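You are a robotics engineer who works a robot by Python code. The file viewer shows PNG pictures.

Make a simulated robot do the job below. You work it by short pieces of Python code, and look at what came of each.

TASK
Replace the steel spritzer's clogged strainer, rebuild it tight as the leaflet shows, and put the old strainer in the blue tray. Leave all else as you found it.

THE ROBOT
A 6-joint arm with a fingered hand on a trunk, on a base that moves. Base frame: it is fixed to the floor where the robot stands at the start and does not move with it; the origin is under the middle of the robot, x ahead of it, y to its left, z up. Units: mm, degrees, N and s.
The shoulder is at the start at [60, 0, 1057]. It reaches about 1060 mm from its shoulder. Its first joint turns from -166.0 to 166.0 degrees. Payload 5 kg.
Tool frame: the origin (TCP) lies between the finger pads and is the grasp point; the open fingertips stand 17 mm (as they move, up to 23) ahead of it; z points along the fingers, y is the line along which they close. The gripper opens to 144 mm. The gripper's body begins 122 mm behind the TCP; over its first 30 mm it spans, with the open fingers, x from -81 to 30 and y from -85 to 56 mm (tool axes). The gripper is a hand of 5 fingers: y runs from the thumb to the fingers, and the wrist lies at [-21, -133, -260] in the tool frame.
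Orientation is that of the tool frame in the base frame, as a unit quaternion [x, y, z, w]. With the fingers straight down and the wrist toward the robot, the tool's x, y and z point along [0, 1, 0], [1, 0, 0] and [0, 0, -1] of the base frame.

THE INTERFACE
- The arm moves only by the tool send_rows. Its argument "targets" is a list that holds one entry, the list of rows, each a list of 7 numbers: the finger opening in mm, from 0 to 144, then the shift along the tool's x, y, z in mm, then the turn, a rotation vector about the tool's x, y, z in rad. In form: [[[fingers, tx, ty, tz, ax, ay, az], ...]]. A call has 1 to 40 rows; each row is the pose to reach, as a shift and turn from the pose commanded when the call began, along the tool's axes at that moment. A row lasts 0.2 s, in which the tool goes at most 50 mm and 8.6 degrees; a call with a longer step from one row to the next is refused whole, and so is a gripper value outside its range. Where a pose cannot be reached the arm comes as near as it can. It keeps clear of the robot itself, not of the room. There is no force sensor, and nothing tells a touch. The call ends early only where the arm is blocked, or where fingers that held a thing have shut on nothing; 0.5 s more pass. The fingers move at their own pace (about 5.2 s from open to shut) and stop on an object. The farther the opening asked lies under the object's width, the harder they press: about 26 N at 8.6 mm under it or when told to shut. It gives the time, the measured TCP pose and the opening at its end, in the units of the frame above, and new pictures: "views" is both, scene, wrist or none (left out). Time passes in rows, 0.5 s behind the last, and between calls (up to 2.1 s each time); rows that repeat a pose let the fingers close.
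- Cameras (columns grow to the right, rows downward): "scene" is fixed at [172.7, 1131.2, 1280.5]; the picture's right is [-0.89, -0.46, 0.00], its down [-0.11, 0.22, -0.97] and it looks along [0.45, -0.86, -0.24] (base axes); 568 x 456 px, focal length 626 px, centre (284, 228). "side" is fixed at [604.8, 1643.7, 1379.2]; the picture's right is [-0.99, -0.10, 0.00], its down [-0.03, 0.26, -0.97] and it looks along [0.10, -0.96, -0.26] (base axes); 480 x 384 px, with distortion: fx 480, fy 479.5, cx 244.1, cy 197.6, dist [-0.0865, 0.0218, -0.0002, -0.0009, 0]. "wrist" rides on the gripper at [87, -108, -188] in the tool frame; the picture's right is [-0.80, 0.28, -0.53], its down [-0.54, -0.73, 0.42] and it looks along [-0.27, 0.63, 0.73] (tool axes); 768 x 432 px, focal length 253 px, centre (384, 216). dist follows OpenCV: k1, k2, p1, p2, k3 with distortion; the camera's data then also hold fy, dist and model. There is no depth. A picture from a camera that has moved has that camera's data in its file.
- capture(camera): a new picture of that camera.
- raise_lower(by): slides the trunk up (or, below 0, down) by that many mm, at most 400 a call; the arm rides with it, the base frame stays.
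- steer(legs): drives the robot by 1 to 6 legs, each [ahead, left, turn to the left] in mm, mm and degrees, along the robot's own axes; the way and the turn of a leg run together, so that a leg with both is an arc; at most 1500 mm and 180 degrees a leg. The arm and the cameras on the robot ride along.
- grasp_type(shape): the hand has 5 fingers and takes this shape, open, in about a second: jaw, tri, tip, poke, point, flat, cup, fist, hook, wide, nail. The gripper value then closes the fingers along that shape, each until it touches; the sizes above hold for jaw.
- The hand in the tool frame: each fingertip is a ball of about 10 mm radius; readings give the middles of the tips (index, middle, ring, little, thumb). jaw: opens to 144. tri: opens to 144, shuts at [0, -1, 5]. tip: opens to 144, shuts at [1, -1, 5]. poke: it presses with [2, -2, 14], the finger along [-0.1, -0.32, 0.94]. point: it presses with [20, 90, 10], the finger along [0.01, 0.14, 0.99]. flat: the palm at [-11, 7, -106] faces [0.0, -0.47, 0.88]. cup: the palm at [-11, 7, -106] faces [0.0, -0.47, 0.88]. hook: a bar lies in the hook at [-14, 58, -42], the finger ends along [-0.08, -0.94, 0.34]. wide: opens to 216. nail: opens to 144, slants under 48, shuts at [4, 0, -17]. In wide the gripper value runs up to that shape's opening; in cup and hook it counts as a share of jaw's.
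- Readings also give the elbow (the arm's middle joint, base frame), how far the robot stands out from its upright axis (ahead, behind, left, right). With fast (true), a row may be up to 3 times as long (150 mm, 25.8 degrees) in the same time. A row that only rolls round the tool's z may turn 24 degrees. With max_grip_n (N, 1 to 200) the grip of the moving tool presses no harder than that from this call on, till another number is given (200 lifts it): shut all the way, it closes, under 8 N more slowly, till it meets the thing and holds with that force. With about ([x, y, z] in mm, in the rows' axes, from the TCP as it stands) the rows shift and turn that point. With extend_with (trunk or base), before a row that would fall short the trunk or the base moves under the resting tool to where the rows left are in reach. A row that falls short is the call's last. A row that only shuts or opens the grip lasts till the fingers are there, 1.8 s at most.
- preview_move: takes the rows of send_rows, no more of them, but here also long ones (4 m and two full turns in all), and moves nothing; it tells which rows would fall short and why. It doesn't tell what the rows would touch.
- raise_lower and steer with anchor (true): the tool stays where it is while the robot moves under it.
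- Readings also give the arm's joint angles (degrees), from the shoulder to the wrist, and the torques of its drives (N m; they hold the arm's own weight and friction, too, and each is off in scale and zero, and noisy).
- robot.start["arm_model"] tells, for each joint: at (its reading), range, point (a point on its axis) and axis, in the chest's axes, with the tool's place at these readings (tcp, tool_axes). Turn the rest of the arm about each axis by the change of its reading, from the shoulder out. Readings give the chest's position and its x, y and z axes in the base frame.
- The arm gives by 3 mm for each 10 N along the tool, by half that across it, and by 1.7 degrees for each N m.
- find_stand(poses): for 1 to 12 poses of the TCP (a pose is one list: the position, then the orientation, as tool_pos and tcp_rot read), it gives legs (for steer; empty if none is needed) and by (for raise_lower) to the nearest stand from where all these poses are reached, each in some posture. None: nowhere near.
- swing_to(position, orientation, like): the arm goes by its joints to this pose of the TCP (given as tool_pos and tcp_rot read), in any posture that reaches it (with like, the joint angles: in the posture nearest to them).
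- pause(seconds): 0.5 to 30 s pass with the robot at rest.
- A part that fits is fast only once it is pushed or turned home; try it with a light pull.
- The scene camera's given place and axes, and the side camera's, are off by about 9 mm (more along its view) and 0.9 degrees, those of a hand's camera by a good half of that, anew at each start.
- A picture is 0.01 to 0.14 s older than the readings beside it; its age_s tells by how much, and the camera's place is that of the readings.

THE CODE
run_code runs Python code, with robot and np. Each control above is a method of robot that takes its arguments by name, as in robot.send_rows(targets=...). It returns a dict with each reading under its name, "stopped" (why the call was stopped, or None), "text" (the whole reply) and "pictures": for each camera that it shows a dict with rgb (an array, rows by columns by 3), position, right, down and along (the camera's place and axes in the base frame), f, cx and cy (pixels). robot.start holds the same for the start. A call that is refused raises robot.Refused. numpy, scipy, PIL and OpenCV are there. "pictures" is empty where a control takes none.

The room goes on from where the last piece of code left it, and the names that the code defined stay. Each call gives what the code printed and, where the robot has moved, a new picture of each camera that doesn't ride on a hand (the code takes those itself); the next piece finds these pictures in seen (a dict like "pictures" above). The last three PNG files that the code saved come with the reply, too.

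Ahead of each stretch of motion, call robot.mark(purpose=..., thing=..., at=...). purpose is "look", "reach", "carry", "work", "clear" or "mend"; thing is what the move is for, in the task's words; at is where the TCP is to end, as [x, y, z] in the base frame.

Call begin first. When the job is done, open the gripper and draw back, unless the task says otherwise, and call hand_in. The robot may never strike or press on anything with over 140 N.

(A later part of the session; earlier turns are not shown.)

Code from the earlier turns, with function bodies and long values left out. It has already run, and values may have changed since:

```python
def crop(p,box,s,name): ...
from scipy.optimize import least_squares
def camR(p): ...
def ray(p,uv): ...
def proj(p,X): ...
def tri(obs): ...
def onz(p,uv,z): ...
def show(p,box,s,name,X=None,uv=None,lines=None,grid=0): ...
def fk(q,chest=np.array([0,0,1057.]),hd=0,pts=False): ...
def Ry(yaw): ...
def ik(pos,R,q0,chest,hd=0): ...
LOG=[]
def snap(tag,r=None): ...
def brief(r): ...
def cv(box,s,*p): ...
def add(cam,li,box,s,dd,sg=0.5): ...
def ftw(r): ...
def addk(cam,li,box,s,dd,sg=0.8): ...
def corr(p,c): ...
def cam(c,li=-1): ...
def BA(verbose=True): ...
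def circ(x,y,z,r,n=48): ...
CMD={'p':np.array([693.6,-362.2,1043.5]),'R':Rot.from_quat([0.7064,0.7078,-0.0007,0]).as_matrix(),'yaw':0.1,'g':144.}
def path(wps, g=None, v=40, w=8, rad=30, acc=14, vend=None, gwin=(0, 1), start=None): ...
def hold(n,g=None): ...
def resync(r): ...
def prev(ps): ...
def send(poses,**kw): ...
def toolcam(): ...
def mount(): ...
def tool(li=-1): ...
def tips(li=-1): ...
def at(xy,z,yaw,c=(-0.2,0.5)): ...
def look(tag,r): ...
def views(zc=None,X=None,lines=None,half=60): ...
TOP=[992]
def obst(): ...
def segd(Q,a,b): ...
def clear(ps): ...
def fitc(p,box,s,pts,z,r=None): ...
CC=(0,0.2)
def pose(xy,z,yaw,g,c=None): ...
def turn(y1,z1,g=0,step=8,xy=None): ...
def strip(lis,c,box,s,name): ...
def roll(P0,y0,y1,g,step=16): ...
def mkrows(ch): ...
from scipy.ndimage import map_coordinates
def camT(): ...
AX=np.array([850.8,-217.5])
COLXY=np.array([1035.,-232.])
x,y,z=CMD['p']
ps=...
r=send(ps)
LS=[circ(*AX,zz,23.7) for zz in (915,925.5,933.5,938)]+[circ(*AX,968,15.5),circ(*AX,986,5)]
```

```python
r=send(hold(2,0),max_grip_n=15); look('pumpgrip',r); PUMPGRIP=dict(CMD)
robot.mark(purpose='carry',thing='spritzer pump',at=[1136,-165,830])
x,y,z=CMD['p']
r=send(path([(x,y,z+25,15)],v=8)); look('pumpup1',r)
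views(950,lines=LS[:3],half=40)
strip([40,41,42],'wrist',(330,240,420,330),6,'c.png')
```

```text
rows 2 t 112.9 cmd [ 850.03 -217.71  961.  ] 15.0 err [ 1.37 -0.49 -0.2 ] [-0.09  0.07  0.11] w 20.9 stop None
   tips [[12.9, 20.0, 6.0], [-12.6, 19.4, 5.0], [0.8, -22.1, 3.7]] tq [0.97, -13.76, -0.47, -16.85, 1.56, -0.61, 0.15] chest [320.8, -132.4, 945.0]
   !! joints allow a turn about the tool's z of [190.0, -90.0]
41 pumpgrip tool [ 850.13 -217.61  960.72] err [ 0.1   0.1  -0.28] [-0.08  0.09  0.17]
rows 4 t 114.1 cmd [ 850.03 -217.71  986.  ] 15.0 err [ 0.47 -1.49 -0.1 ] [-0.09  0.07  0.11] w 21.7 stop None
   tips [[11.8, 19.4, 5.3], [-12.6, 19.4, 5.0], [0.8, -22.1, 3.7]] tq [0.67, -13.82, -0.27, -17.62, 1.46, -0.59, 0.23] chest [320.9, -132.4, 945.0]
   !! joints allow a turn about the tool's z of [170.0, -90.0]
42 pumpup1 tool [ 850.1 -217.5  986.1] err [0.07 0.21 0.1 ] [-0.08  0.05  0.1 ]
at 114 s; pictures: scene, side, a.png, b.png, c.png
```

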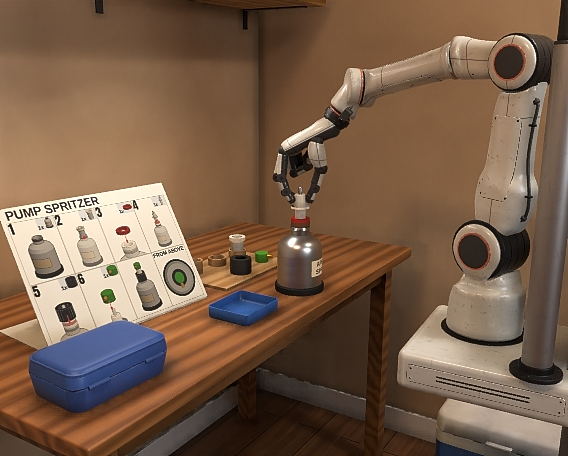

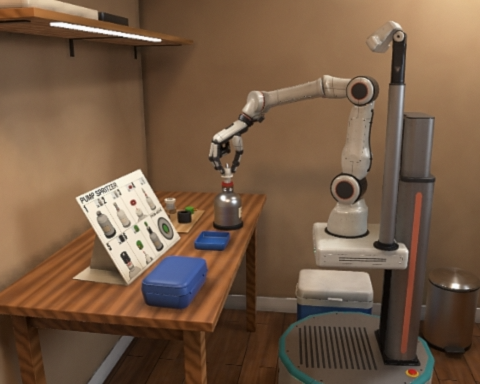

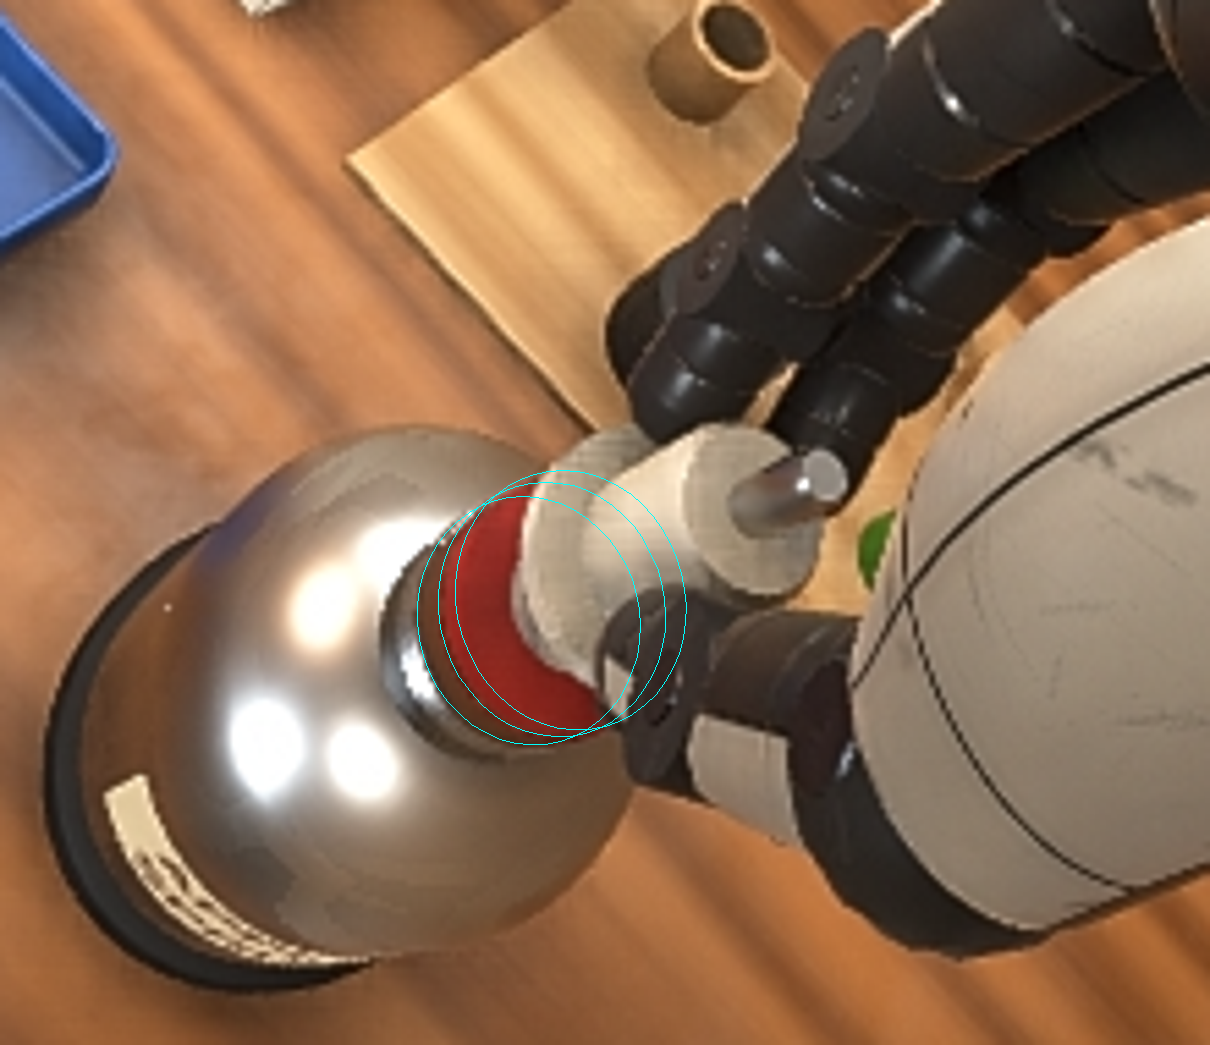

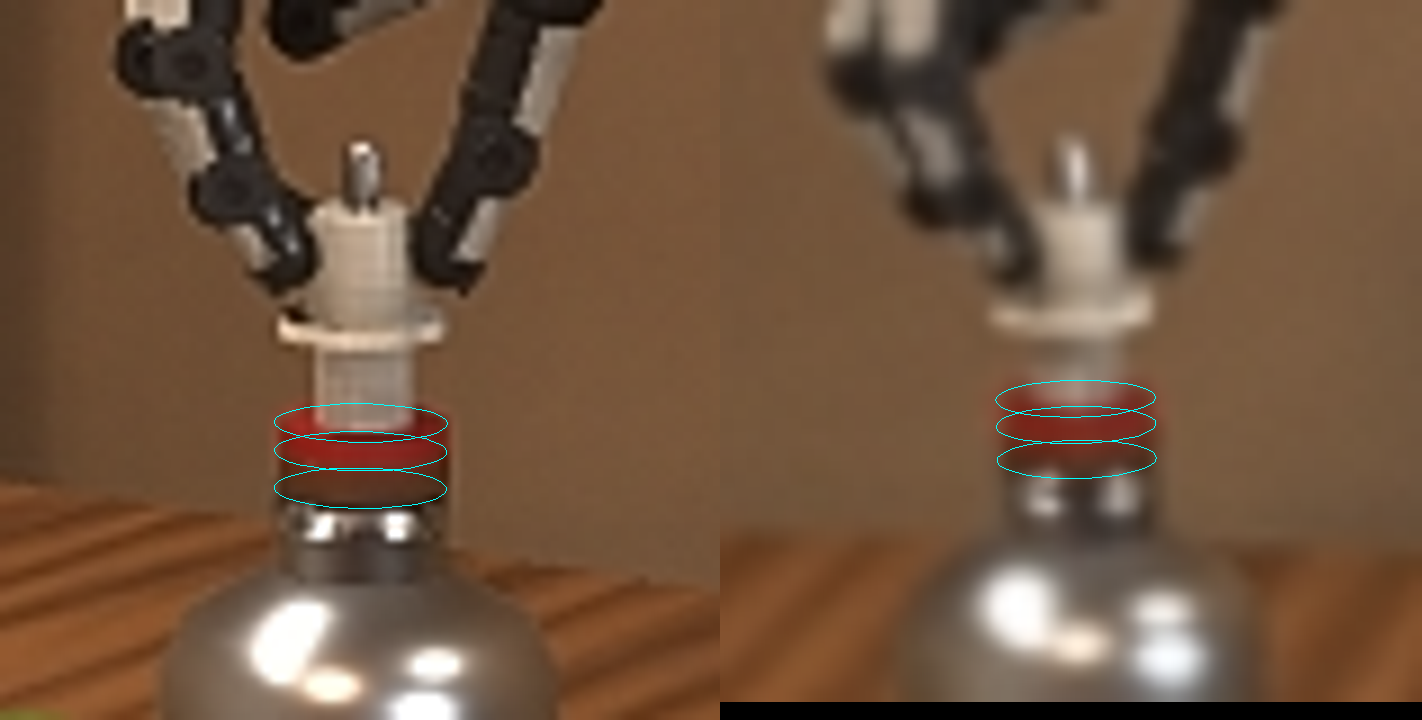

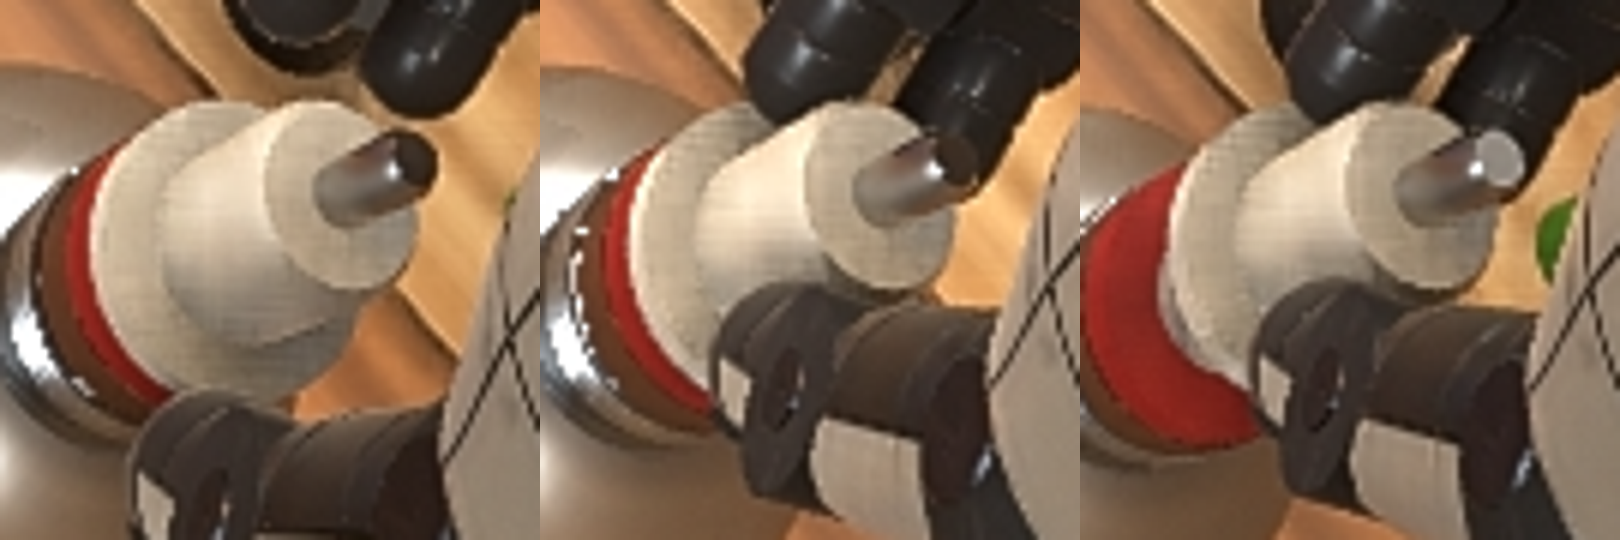

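```python
r=send(path([(x,y,1030,15)],v=12)); look('pumpup2',r)
LP=[circ(*AX,933.5+69-l,13.2) for l in (0,45)]
views(960,lines=LP,half=40)
```

```text
rows 5 t 115.5 cmd [ 850.03 -217.71 1030.  ] 15.0 err [ 1.57 -0.39  0.4 ] [-0.09  0.07  0.11] w 22.0 stop None
   tips [[11.8, 19.4, 5.3], [-12.6, 19.4, 5.0], [0.8, -22.1, 3.7]] tq [0.91, -13.64, -0.18, -17.78, 1.5, -0.56, 0.18] chest [320.9, -132.4, 945.0]
   !! joints allow a turn about the tool's z of [160.0, -80.0]
43 pumpup2 tool [ 851.09 -217.13 1029.74] err [ 1.06  0.58 -0.26] [-0.04  0.2   0.17]
at 115 s; pictures: scene, side, a.png, b.png
```

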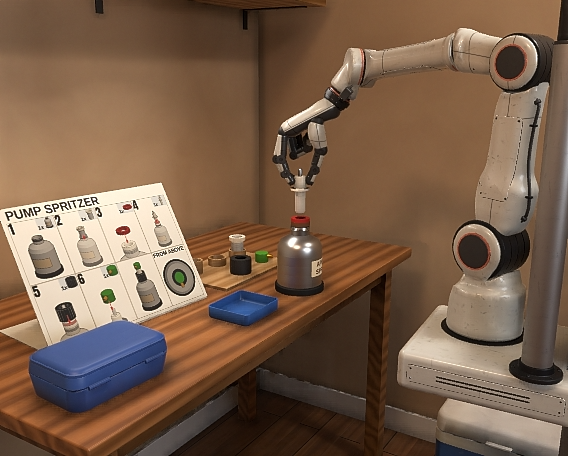

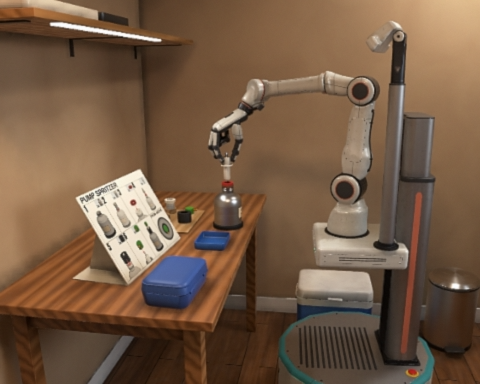

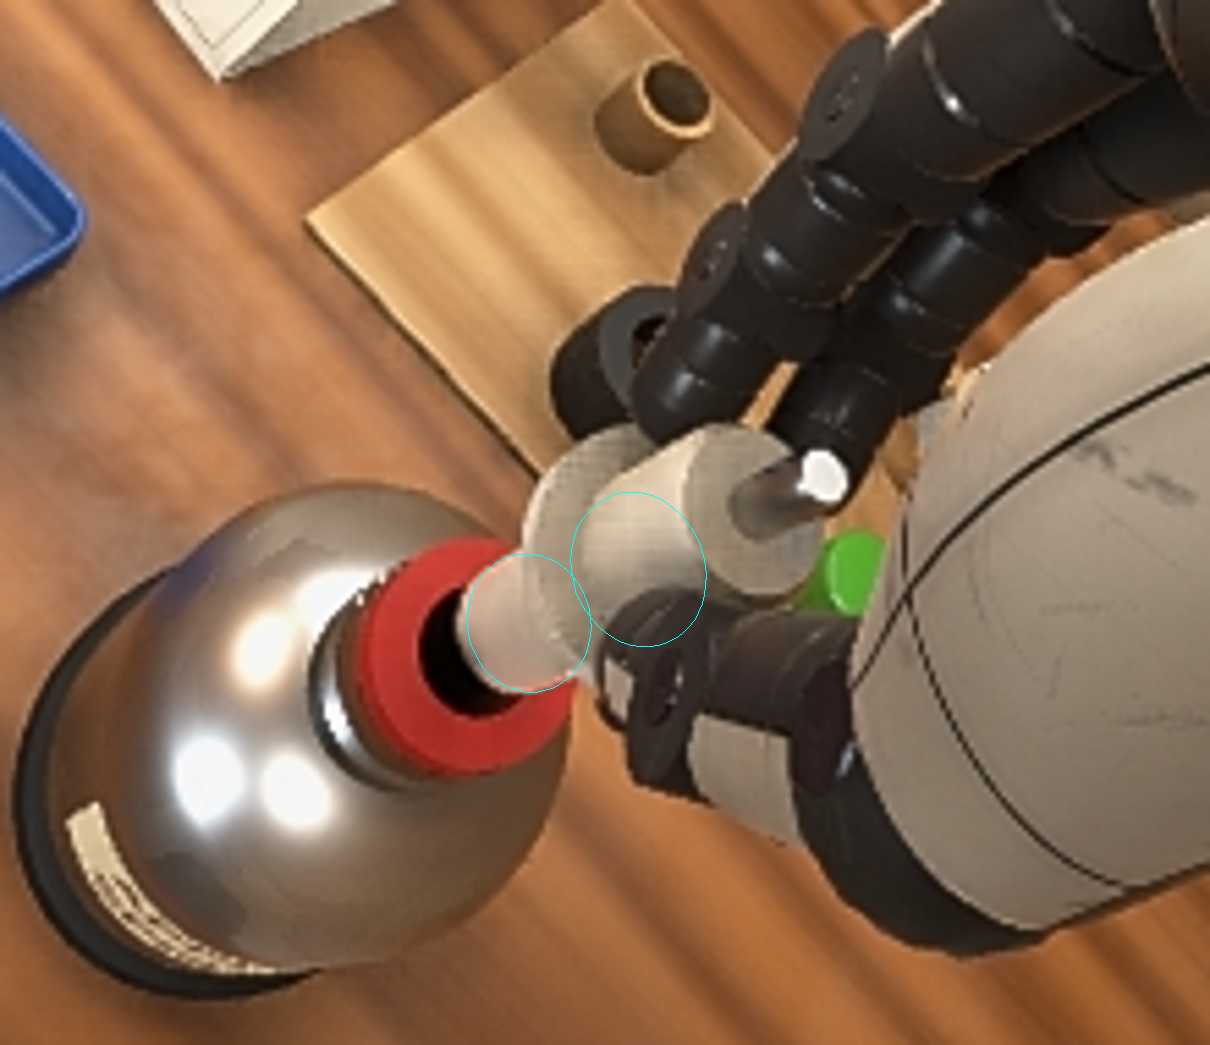

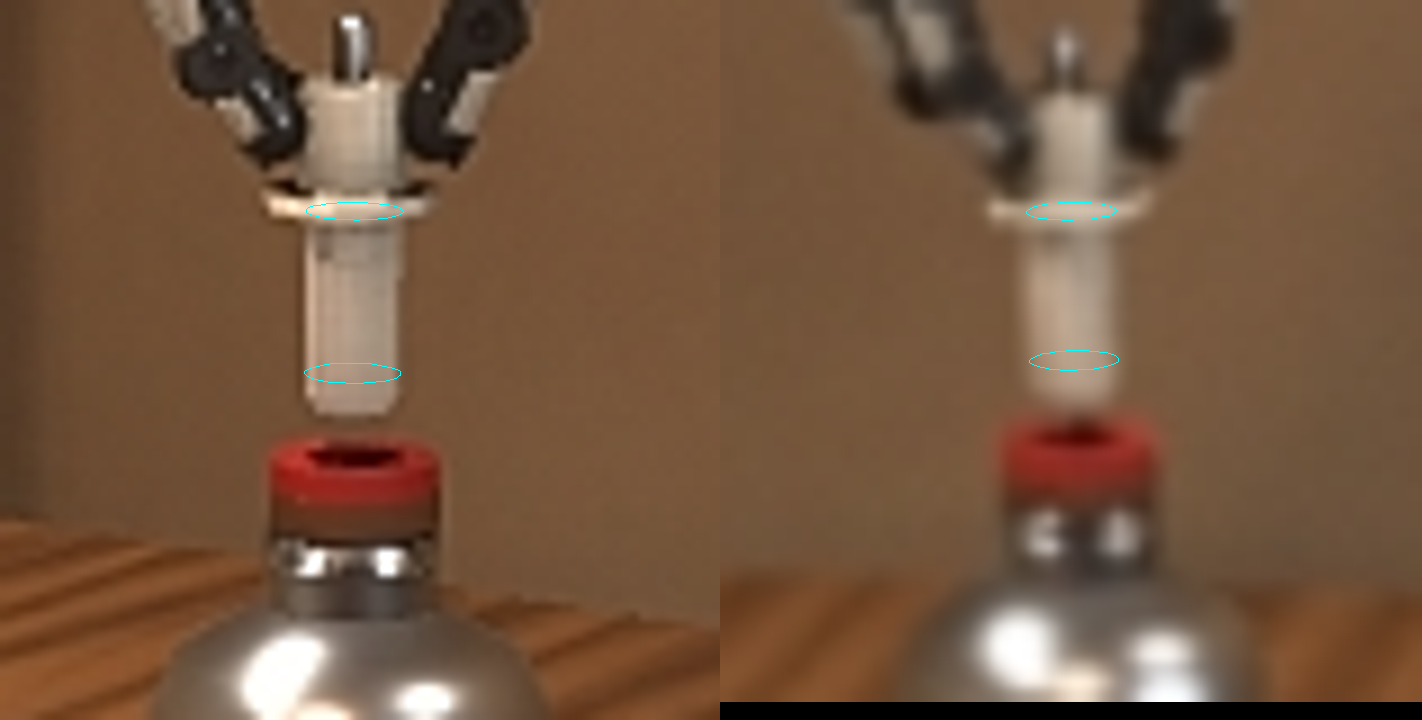

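```python
S1=np.array([1136.2,-165.1]); TOP[0]=943
ps=path([(950,-205,1036,15),(1090,-178,975,12),at(S1,925,12,(0.2,0.6)),at(S1,884,12,(0.2,0.6))+(14,)],rad=[50,50,22],v=34)
clear(ps)
r=send(ps); look('pumpover',r)
views(820,lines=[circ(*S1,796.5,15.6),circ(*S1,796.5,20.3),circ(*S1,805,13)],half=40)
show(cam('wrist'),(315,255,385,325),14,'c.png',lines=[circ(*S1,796.5,15.6),circ(*S1,796.5,20.3),circ(*S1,805,13)])
```

```text
n 15 min q6 47 {}
rows 15 t 119.0 cmd [1135.65 -165.42  884.  ] 12.0 err [-1.15 -0.38  0.6 ] [-0.03  0.32  0.02] w 22.5 stop None
   tips [[11.5, 18.3, 5.0], [-12.6, 19.4, 5.0], [0.8, -22.1, 3.7]] tq [0.5, -32.52, -0.41, -17.35, 0.85, -1.39, 0.24] chest [322.0, -132.3, 945.2]
   !! joints allow a turn about the tool's z of [100.0, -50.0]
44 pumpover tool [1134.99 -164.53  883.57] err [-0.67  0.89 -0.43] [ 0.12  0.18 -0.07]
at 119 s; pictures: scene, side, a.png, b.png, c.png
```

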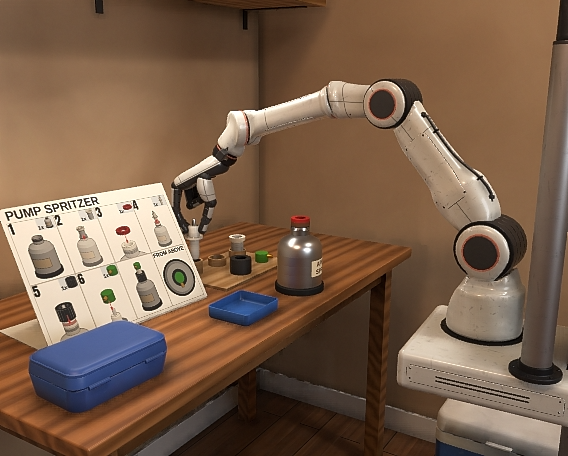

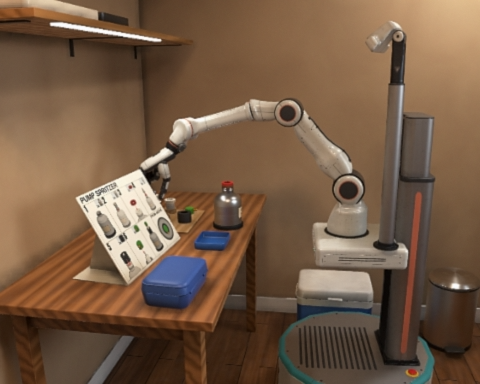

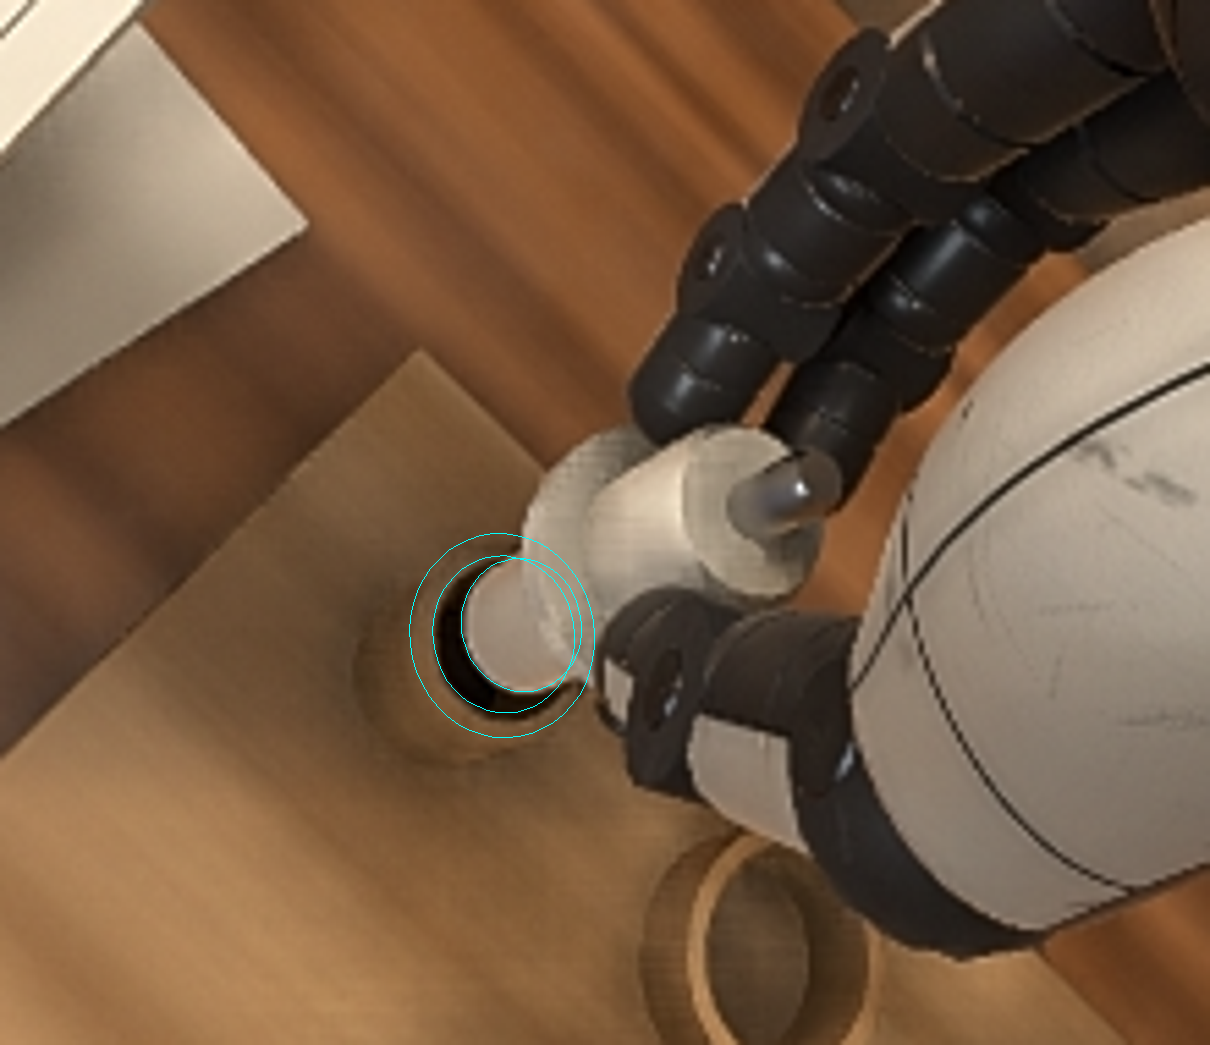

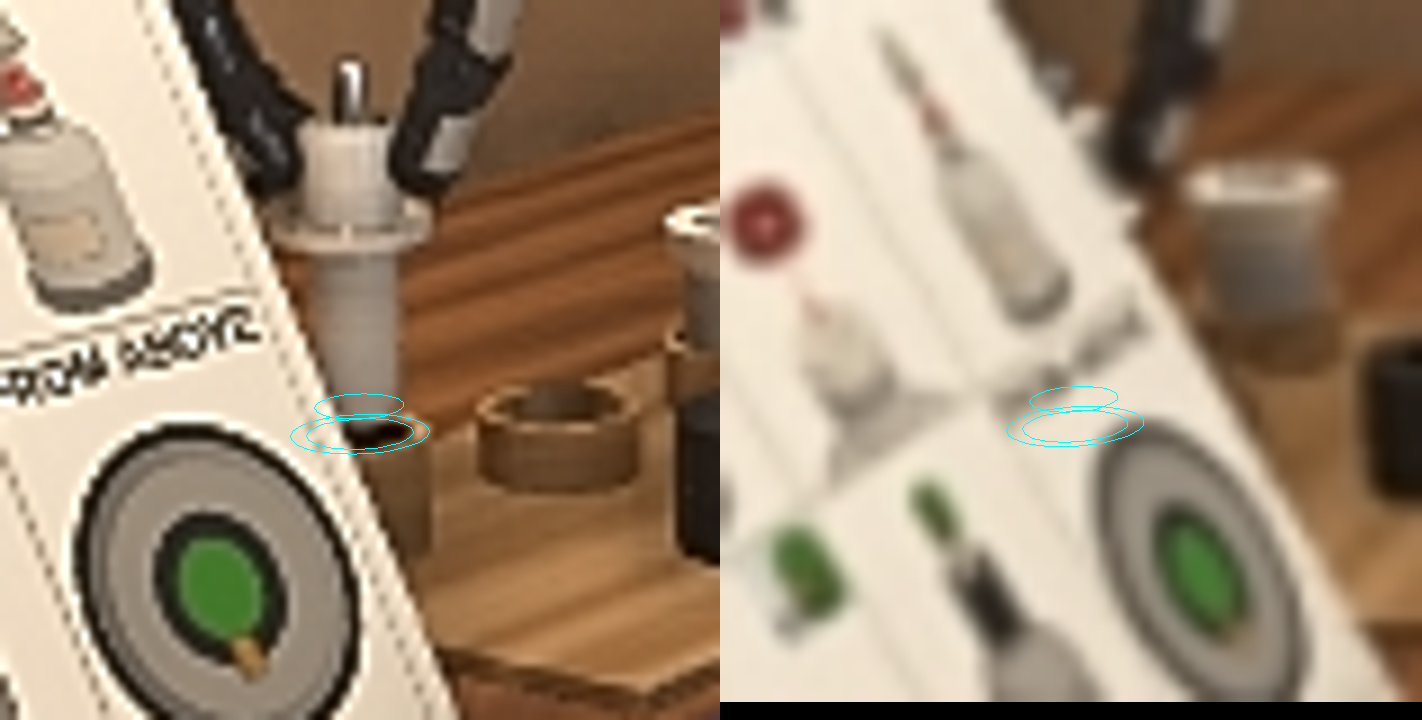

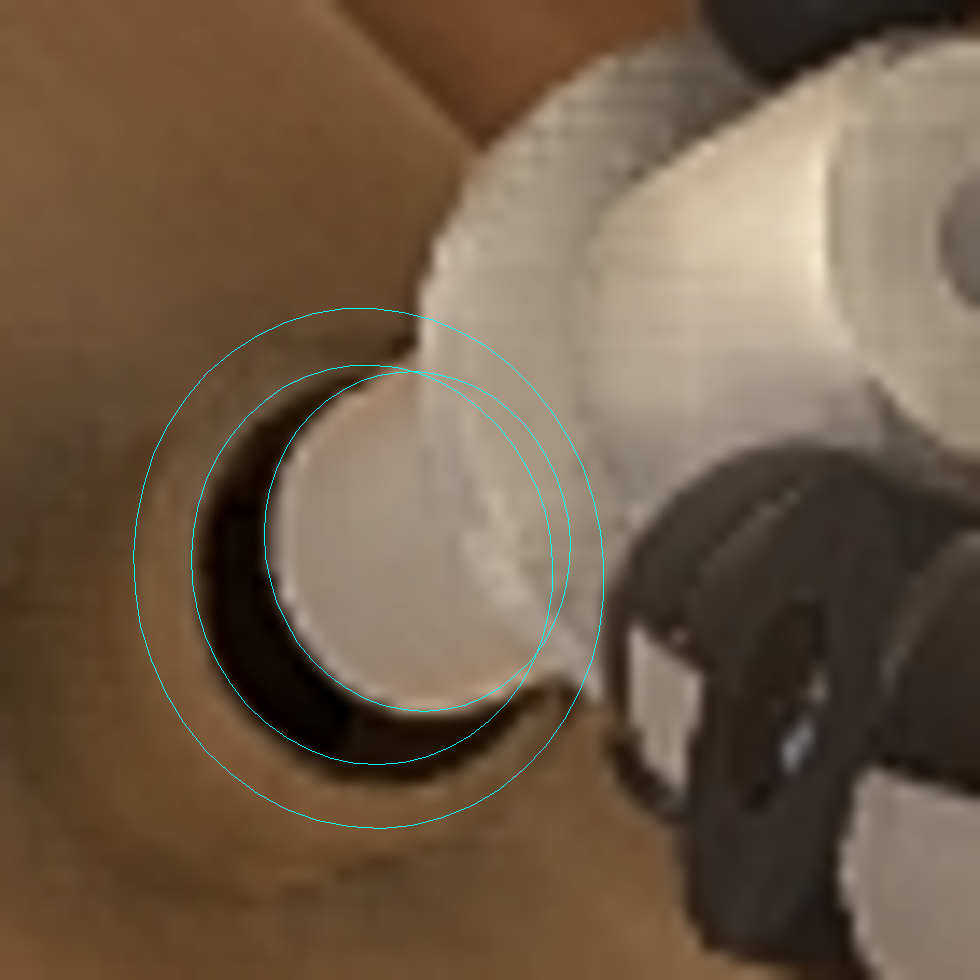

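```python
x,y,z=CMD['p']; x-=0.9;y-=0.7
r=send(path([(x,y,880,12),(x,y,842,12)],v=9,rad=2)); look('pumpdown',r); PUMPPUT=dict(CMD)
views(820,half=40)
```

```text
rows 5 t 120.4 cmd [1134.75 -166.12  842.  ] 12.0 err [1.65 2.22 0.3 ] [-0.11  0.23  0.02] w 22.4 stop None
   tips [[11.5, 18.3, 5.0], [-12.6, 19.4, 5.0], [-1.0, -23.0, 4.5]] tq [0.52, -29.75, -0.58, -16.46, 0.79, -1.05, 0.23] chest [321.8, -132.3, 945.3]
   !! joints allow a turn about the tool's z of [100.0, -50.0]
45 pumpdown tool [1134.72 -164.05  842.9 ] err [-0.03  2.07  0.9 ] [ 0.03  0.2  -0.08]
at 120 s; pictures: scene, side, a.png, b.png
```

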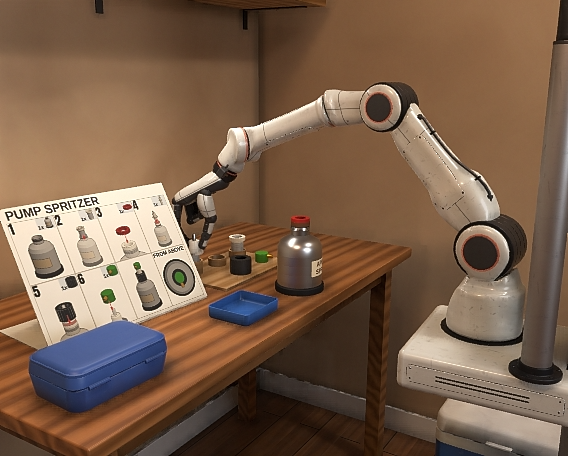

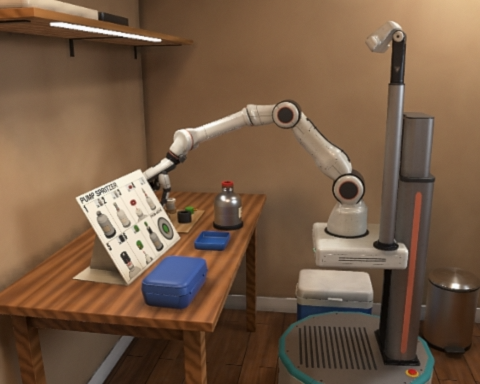

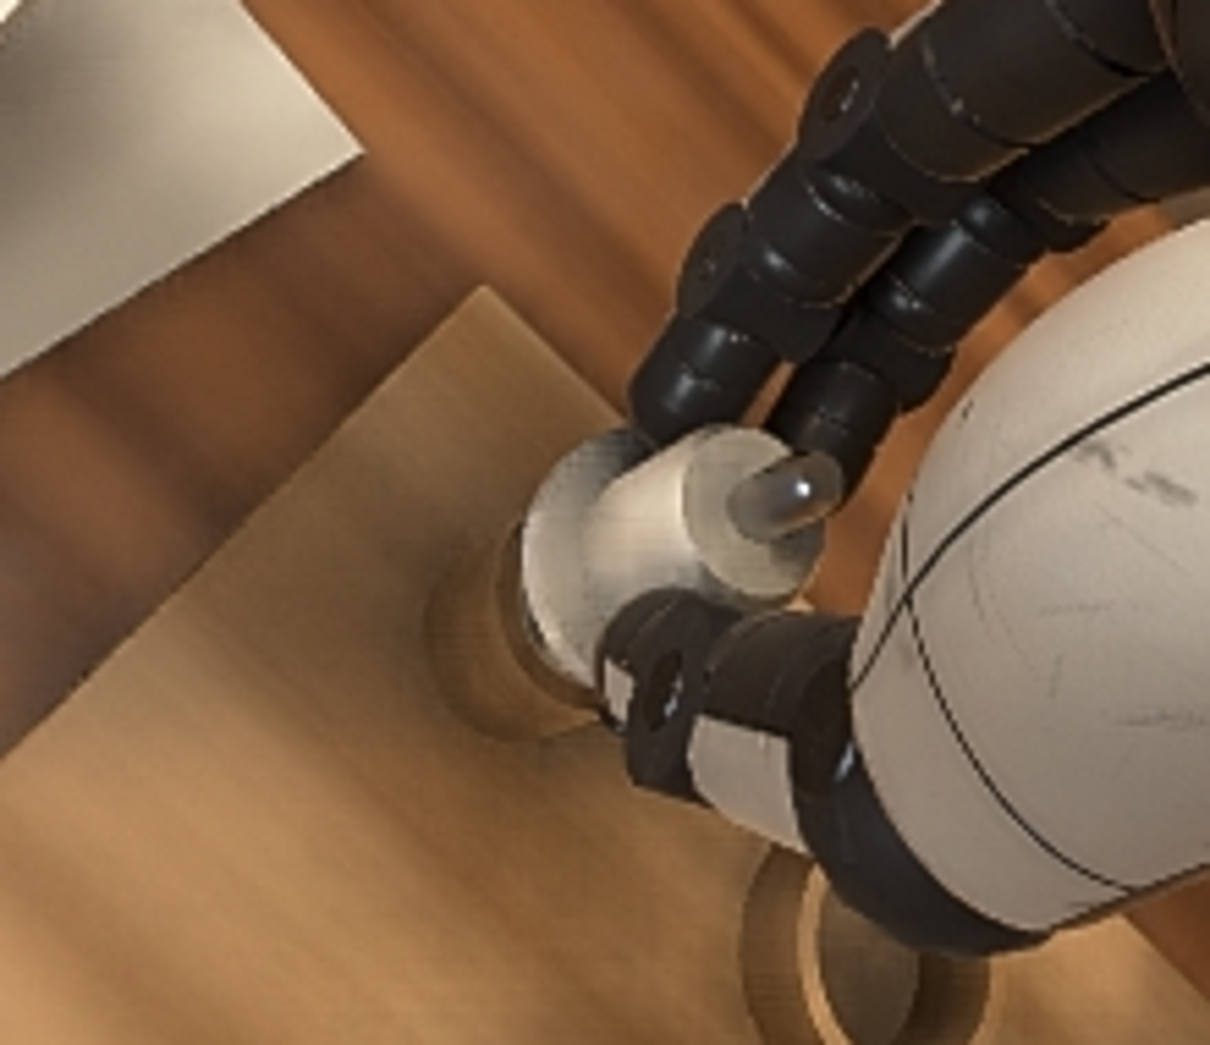

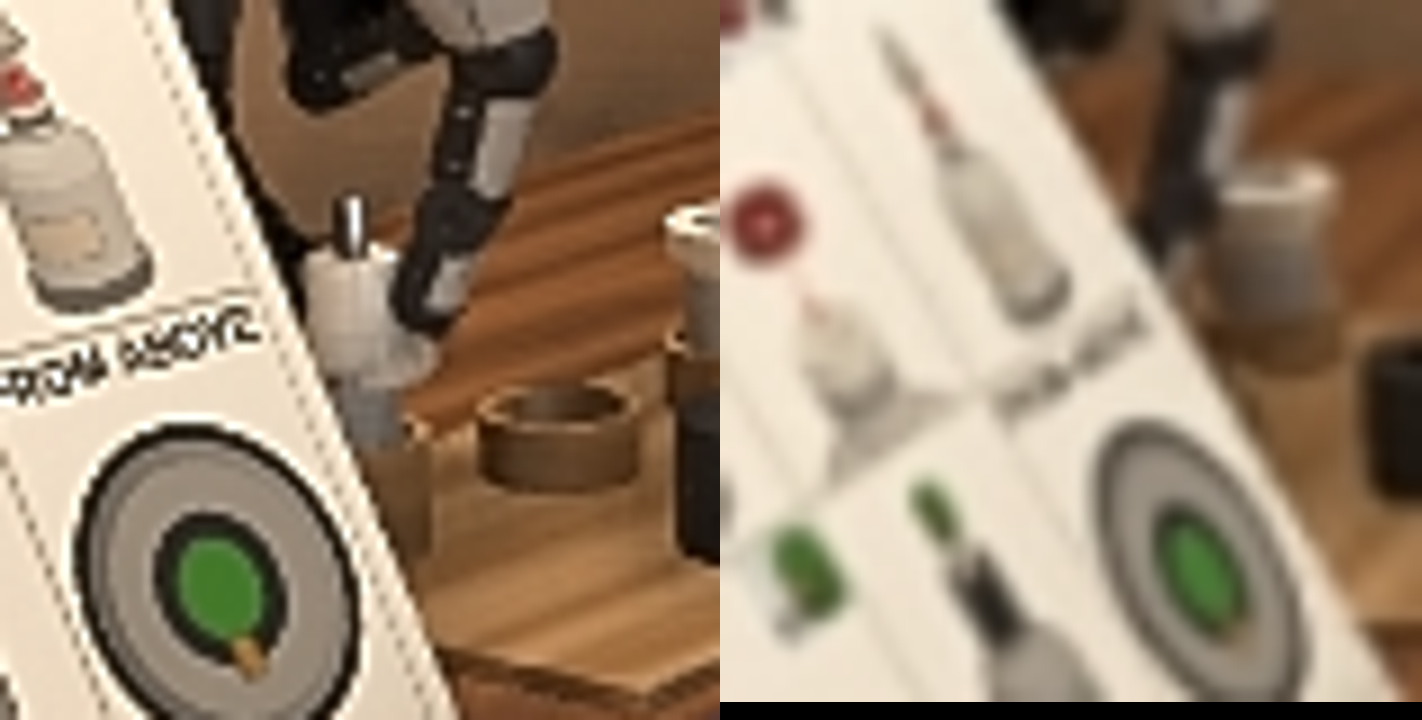

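```python
robot.mark(purpose='clear',thing='spritzer pump',at=[1135,-166,842])
r=send(hold(2,50)); look('pumprel',r); assert r['gripper_width']>42
x,y,z=CMD['p']
ps=path([(x,y,925,12,22),(1000,-195,990,35),at(AX,995,55,CC),at(AX,935.6,55,CC)+(16,)],rad=[30,60,30],v=36,g=64,gwin=(0.3,1))
clear(ps)
robot.mark(purpose='reach',thing='spritzer gasket',at=[851,-217,935])
r=send(ps); look('gaspre',r)
views(930,lines=LS[:3],X=tips()[[0,1,4]],half=40)
strip([45,46],'wrist',(330,240,420,330),6,'c.png')
```

```text
rows 2 t 122.3 cmd [1134.75 -166.12  842.  ] 12.0 err [ 1.05  0.72 -1.6 ] [-0.03  0.32  0.02] w 50.4 stop None
   tips [[12.6, 35.0, 5.5], [-12.3, 35.8, 5.5], [-0.7, -36.8, 4.2]] tq [1.06, -32.61, -0.33, -17.01, 0.87, -1.34, 0.16] chest [322.0, -132.3, 945.2]
   !! joints allow a turn about the tool's z of [100.0, -50.0]
46 pumprel tool [1134.34 -165.5   840.7 ] err [-0.42  0.62 -1.3 ] [-0.08  0.17 -0.03]
n 17 min q6 43 {('palm', 'bottle'): (53, 16), ('ring', 'bottle'): (37, 16), ('thumb', 'bottle'): (2, 16)}
rows 17 t 126.2 cmd [ 850.69 -217.66  935.6 ] 55.0 err [-0.39 -1.14 -1.8 ] [-0.33  0.1   0.09] w 61.7 stop None
   tips [[12.1, 41.9, 6.2], [-11.5, 42.1, 5.1], [-1.3, -42.8, 4.4]] tq [1.17, -18.93, -0.18, -15.2, 2.44, 1.05, 0.14] chest [320.7, -133.9, 944.7]
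   !! joints allow a turn about the tool's z of [60.0, -50.0]
47 gaspre tool [ 850.37 -217.71  932.79] err [-0.31 -0.04 -2.81] [-0.36  0.15  0.19]
at 126 s; pictures: scene, side, a.png, b.png, c.png
```

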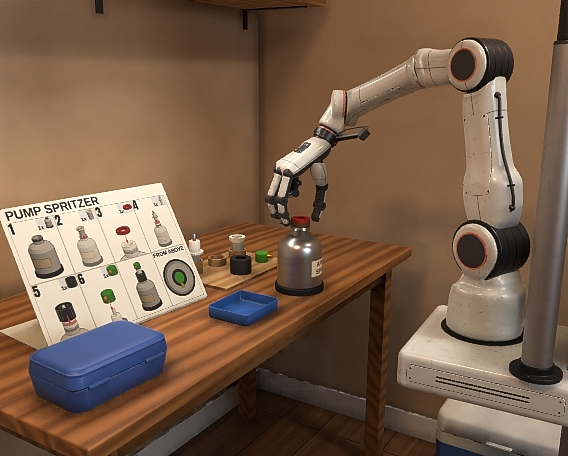

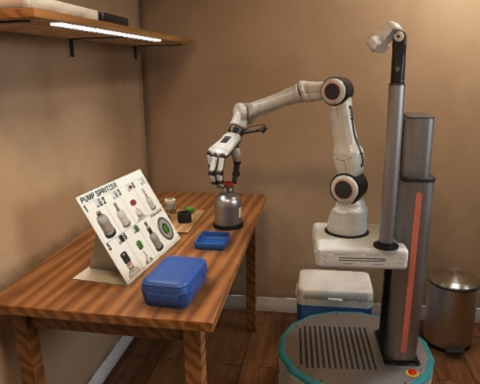

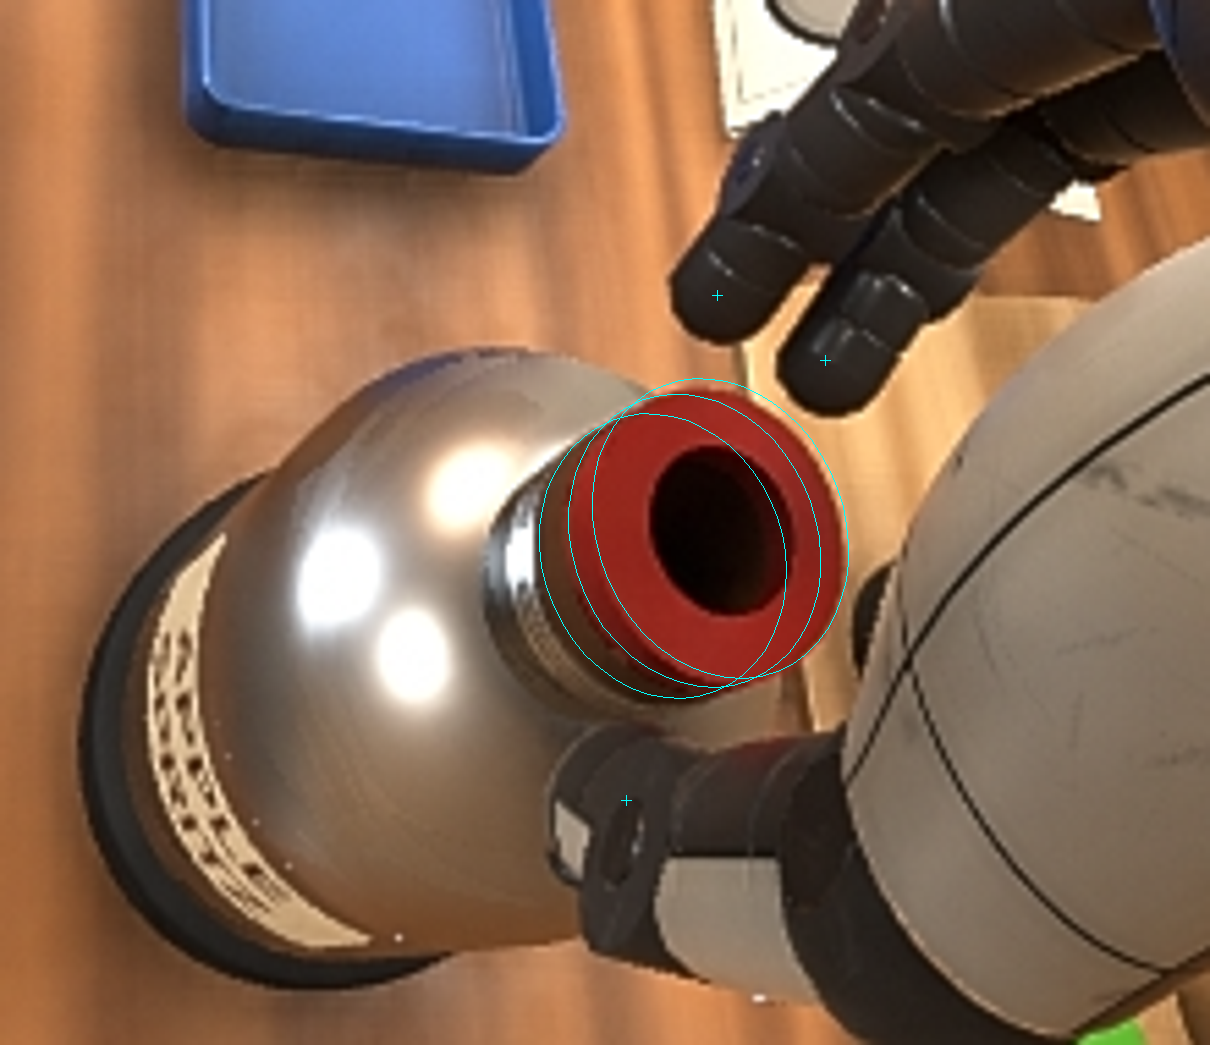

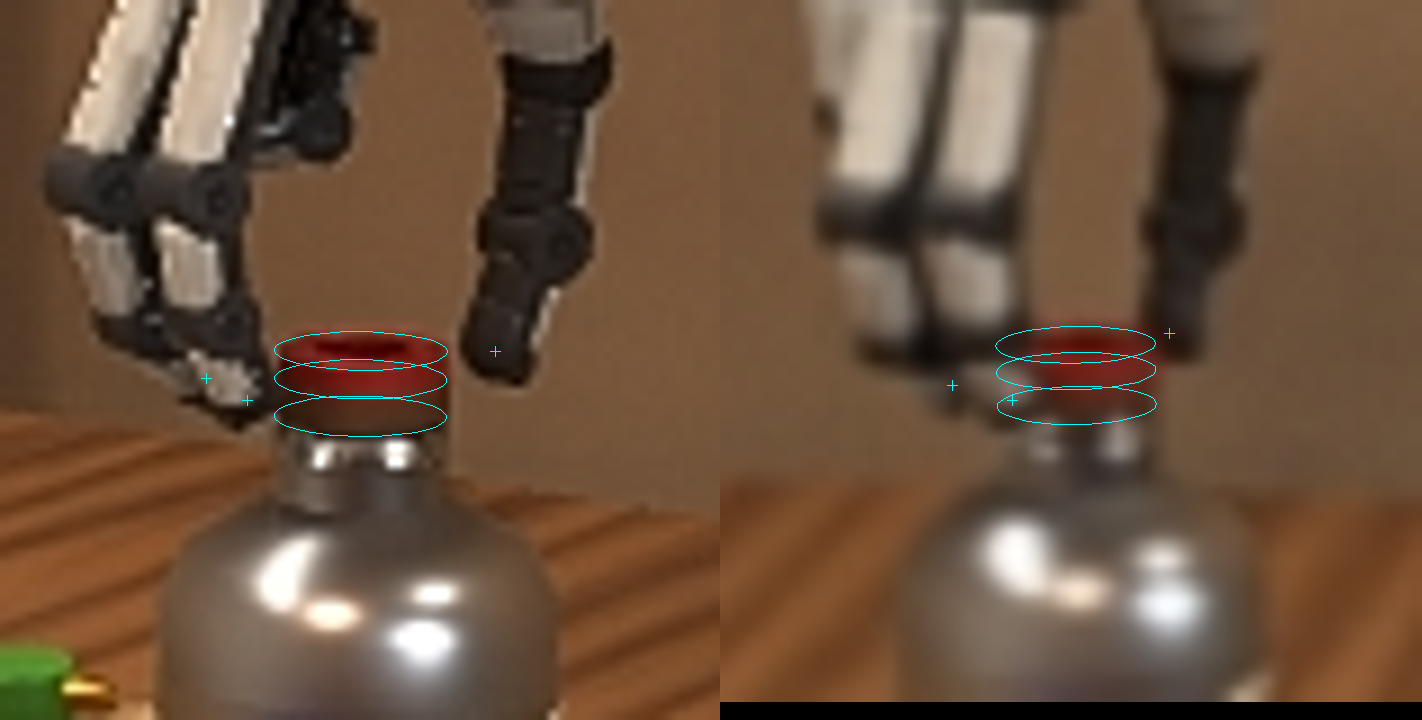

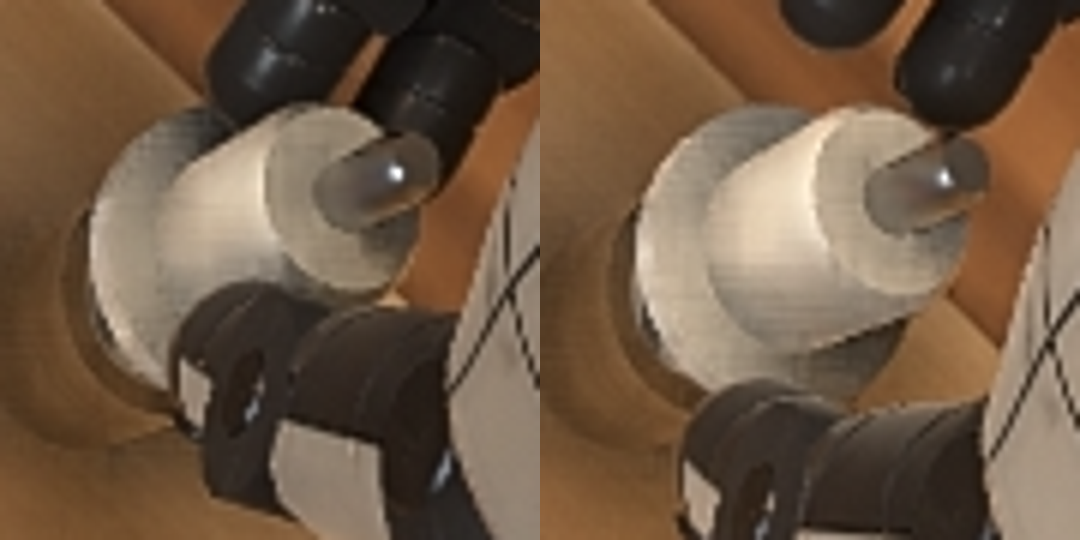

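```python
MT=mount()
def mount(): return MT
look('gaspre2',r)
cT=camT()
def autoc(p,c0,z,rad,arc=(0,360),fixr=False,win=2.5,chan=None,n=72,img=None):
    # edge fit of a horizontal circle; p camera (world or tool frame)
    I=(p['rgb'] if img is None else img).astype(float); c=np.array(c0,float)
    for it in range(3):
        Q=[]
        for t in np.radians(np.linspace(arc[0],arc[1],n,endpoint=False)):
            ss=np.linspace(-win,win,41); u=np.array([np.cos(t),np.sin(t)]); X=np.c_[c+np.outer(rad+ss,u),np.full(41,z)]; uv=proj(p,X)
            v=np.stack([map_coordinates(I[:,:,k],[uv[:,1]-.5,uv[:,0]-.5],order=1) for k in range(3)],1)
            g=np.linalg.norm(v[8:]-v[:-8],axis=1) if chan is None else np.abs((v[8:]-v[:-8])@np.array(chan)); k=g.argmax()
            if 0<k<len(g)-1 and g[k]>6: Q.append(X[k+4,:2])
        Q=np.array(Q)
        if fixr: f=least_squares(lambda v:np.linalg.norm(Q-v,axis=1)-rad,c,loss='cauchy',f_scale=.3); c=f.x
        else: f=least_squares(lambda v:np.linalg.norm(Q-v[:2],axis=1)-v[2],np.r_[c,rad],loss='cauchy',f_scale=.3); c=f.x[:2];rad=f.x[2]
    return c,round(rad,2),len(Q),round(float(np.median(np.abs(f.fun))),2)
def ct(li=-1):
    p=dict(cT); p['rgb']=LOG[li]['wrist']['rgb']; return p
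for li in (47,48):
    print(autoc(cam('wrist',li),AX,933.5,13.3),autoc(ct(li),(0,0),0,13.3),autoc(ct(li),(0,0),2,13.3),autoc(ct(li),(0,0),0,23.2,arc=(60,220)))
```

```text
48 gaspre2 tool [ 850.37 -217.71  932.79] err [-0.31 -0.04 -2.81] [-0.36  0.15  0.19]
(array([ 850.  , -218.58]), np.float64(13.39), 72, 0.12) (array([-0.49, -0.55]), np.float64(13.48), 72, 0.13) (array([-1.41,  0.55]), np.float64(13.62), 72, 0.12) (array([-0.57, -0.49]), np.float64(23.22), 72, 0.13)
(array([ 850.01, -218.57]), np.float64(13.4), 72, 0.13) (array([-0.51, -0.55]), np.float64(13.48), 72, 0.12) (array([-1.41,  0.55]), np.float64(13.62), 72, 0.13) (array([-0.49, -0.49]), np.float64(23.26), 72, 0.13)
at 126 s; pictures: none, as the robot has not moved
```

```python
x,y,z=CMD['p']+[0.2,-0.7,1.2]
r=send([(np.array([x,y,z]),55,52)]+[(np.array([x,y,z]),55,0)]*2,max_grip_n=8); look('gasgrip',r); GASGRIP=dict(CMD)
robot.mark(purpose='carry',thing='spritzer gasket',at=[1037,-347,797])
r=send(path([(x,y,z+25,55)],v=9)); look('gasup',r)
views(930,lines=LS[:2],X=tips()[[0,1,4]],half=40)
for li in (49,50): print(autoc(ct(li),(0,0),1.5,13.4))
strip([48,49,50],'wrist',(330,230,420,320),6,'c.png')
```

```text
rows 3 t 128.2 cmd [ 850.89 -218.36  936.8 ] 55 err [ 0.71  0.26 -1.8 ] [-0.33  0.1   0.09] w 39.0 stop None
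   tips [[12.5, 29.3, 5.0], [-12.1, 27.4, 5.8], [-0.1, -31.6, 4.1]] tq [0.98, -18.8, -0.39, -15.2, 2.24, 1.13, 0.16] chest [320.7, -133.9, 944.7]
   !! joints allow a turn about the tool's z of [60.0, -50.0]
49 gasgrip tool [ 850.88 -218.52  935.74] err [-0.   -0.15 -1.06] [-0.41  0.11  0.23]
rows 4 t 129.4 cmd [ 850.89 -218.36  961.8 ] 55.0 err [-0.49 -1.64 -0.  ] [-0.36 -0.01  0.09] w 37.8 stop None
   tips [[12.8, 27.6, 5.4], [-13.1, 27.9, 5.7], [-0.4, -31.3, 3.7]] tq [1.27, -18.52, -0.32, -15.85, 2.38, 1.13, 0.13] chest [320.7, -133.9, 944.7]
   !! joints allow a turn about the tool's z of [230.0, -50.0]
50 gasup tool [ 850.78 -218.33  960.24] err [-0.11  0.04 -1.56] [-0.35  0.14  0.13]
(array([ 0.07, -0.21]), np.float64(13.51), 72, 0.13)
(array([-0.05,  0.03]), np.float64(13.39), 68, 0.14)
at 129 s; pictures: scene, side, a.png, b.png, c.png
```

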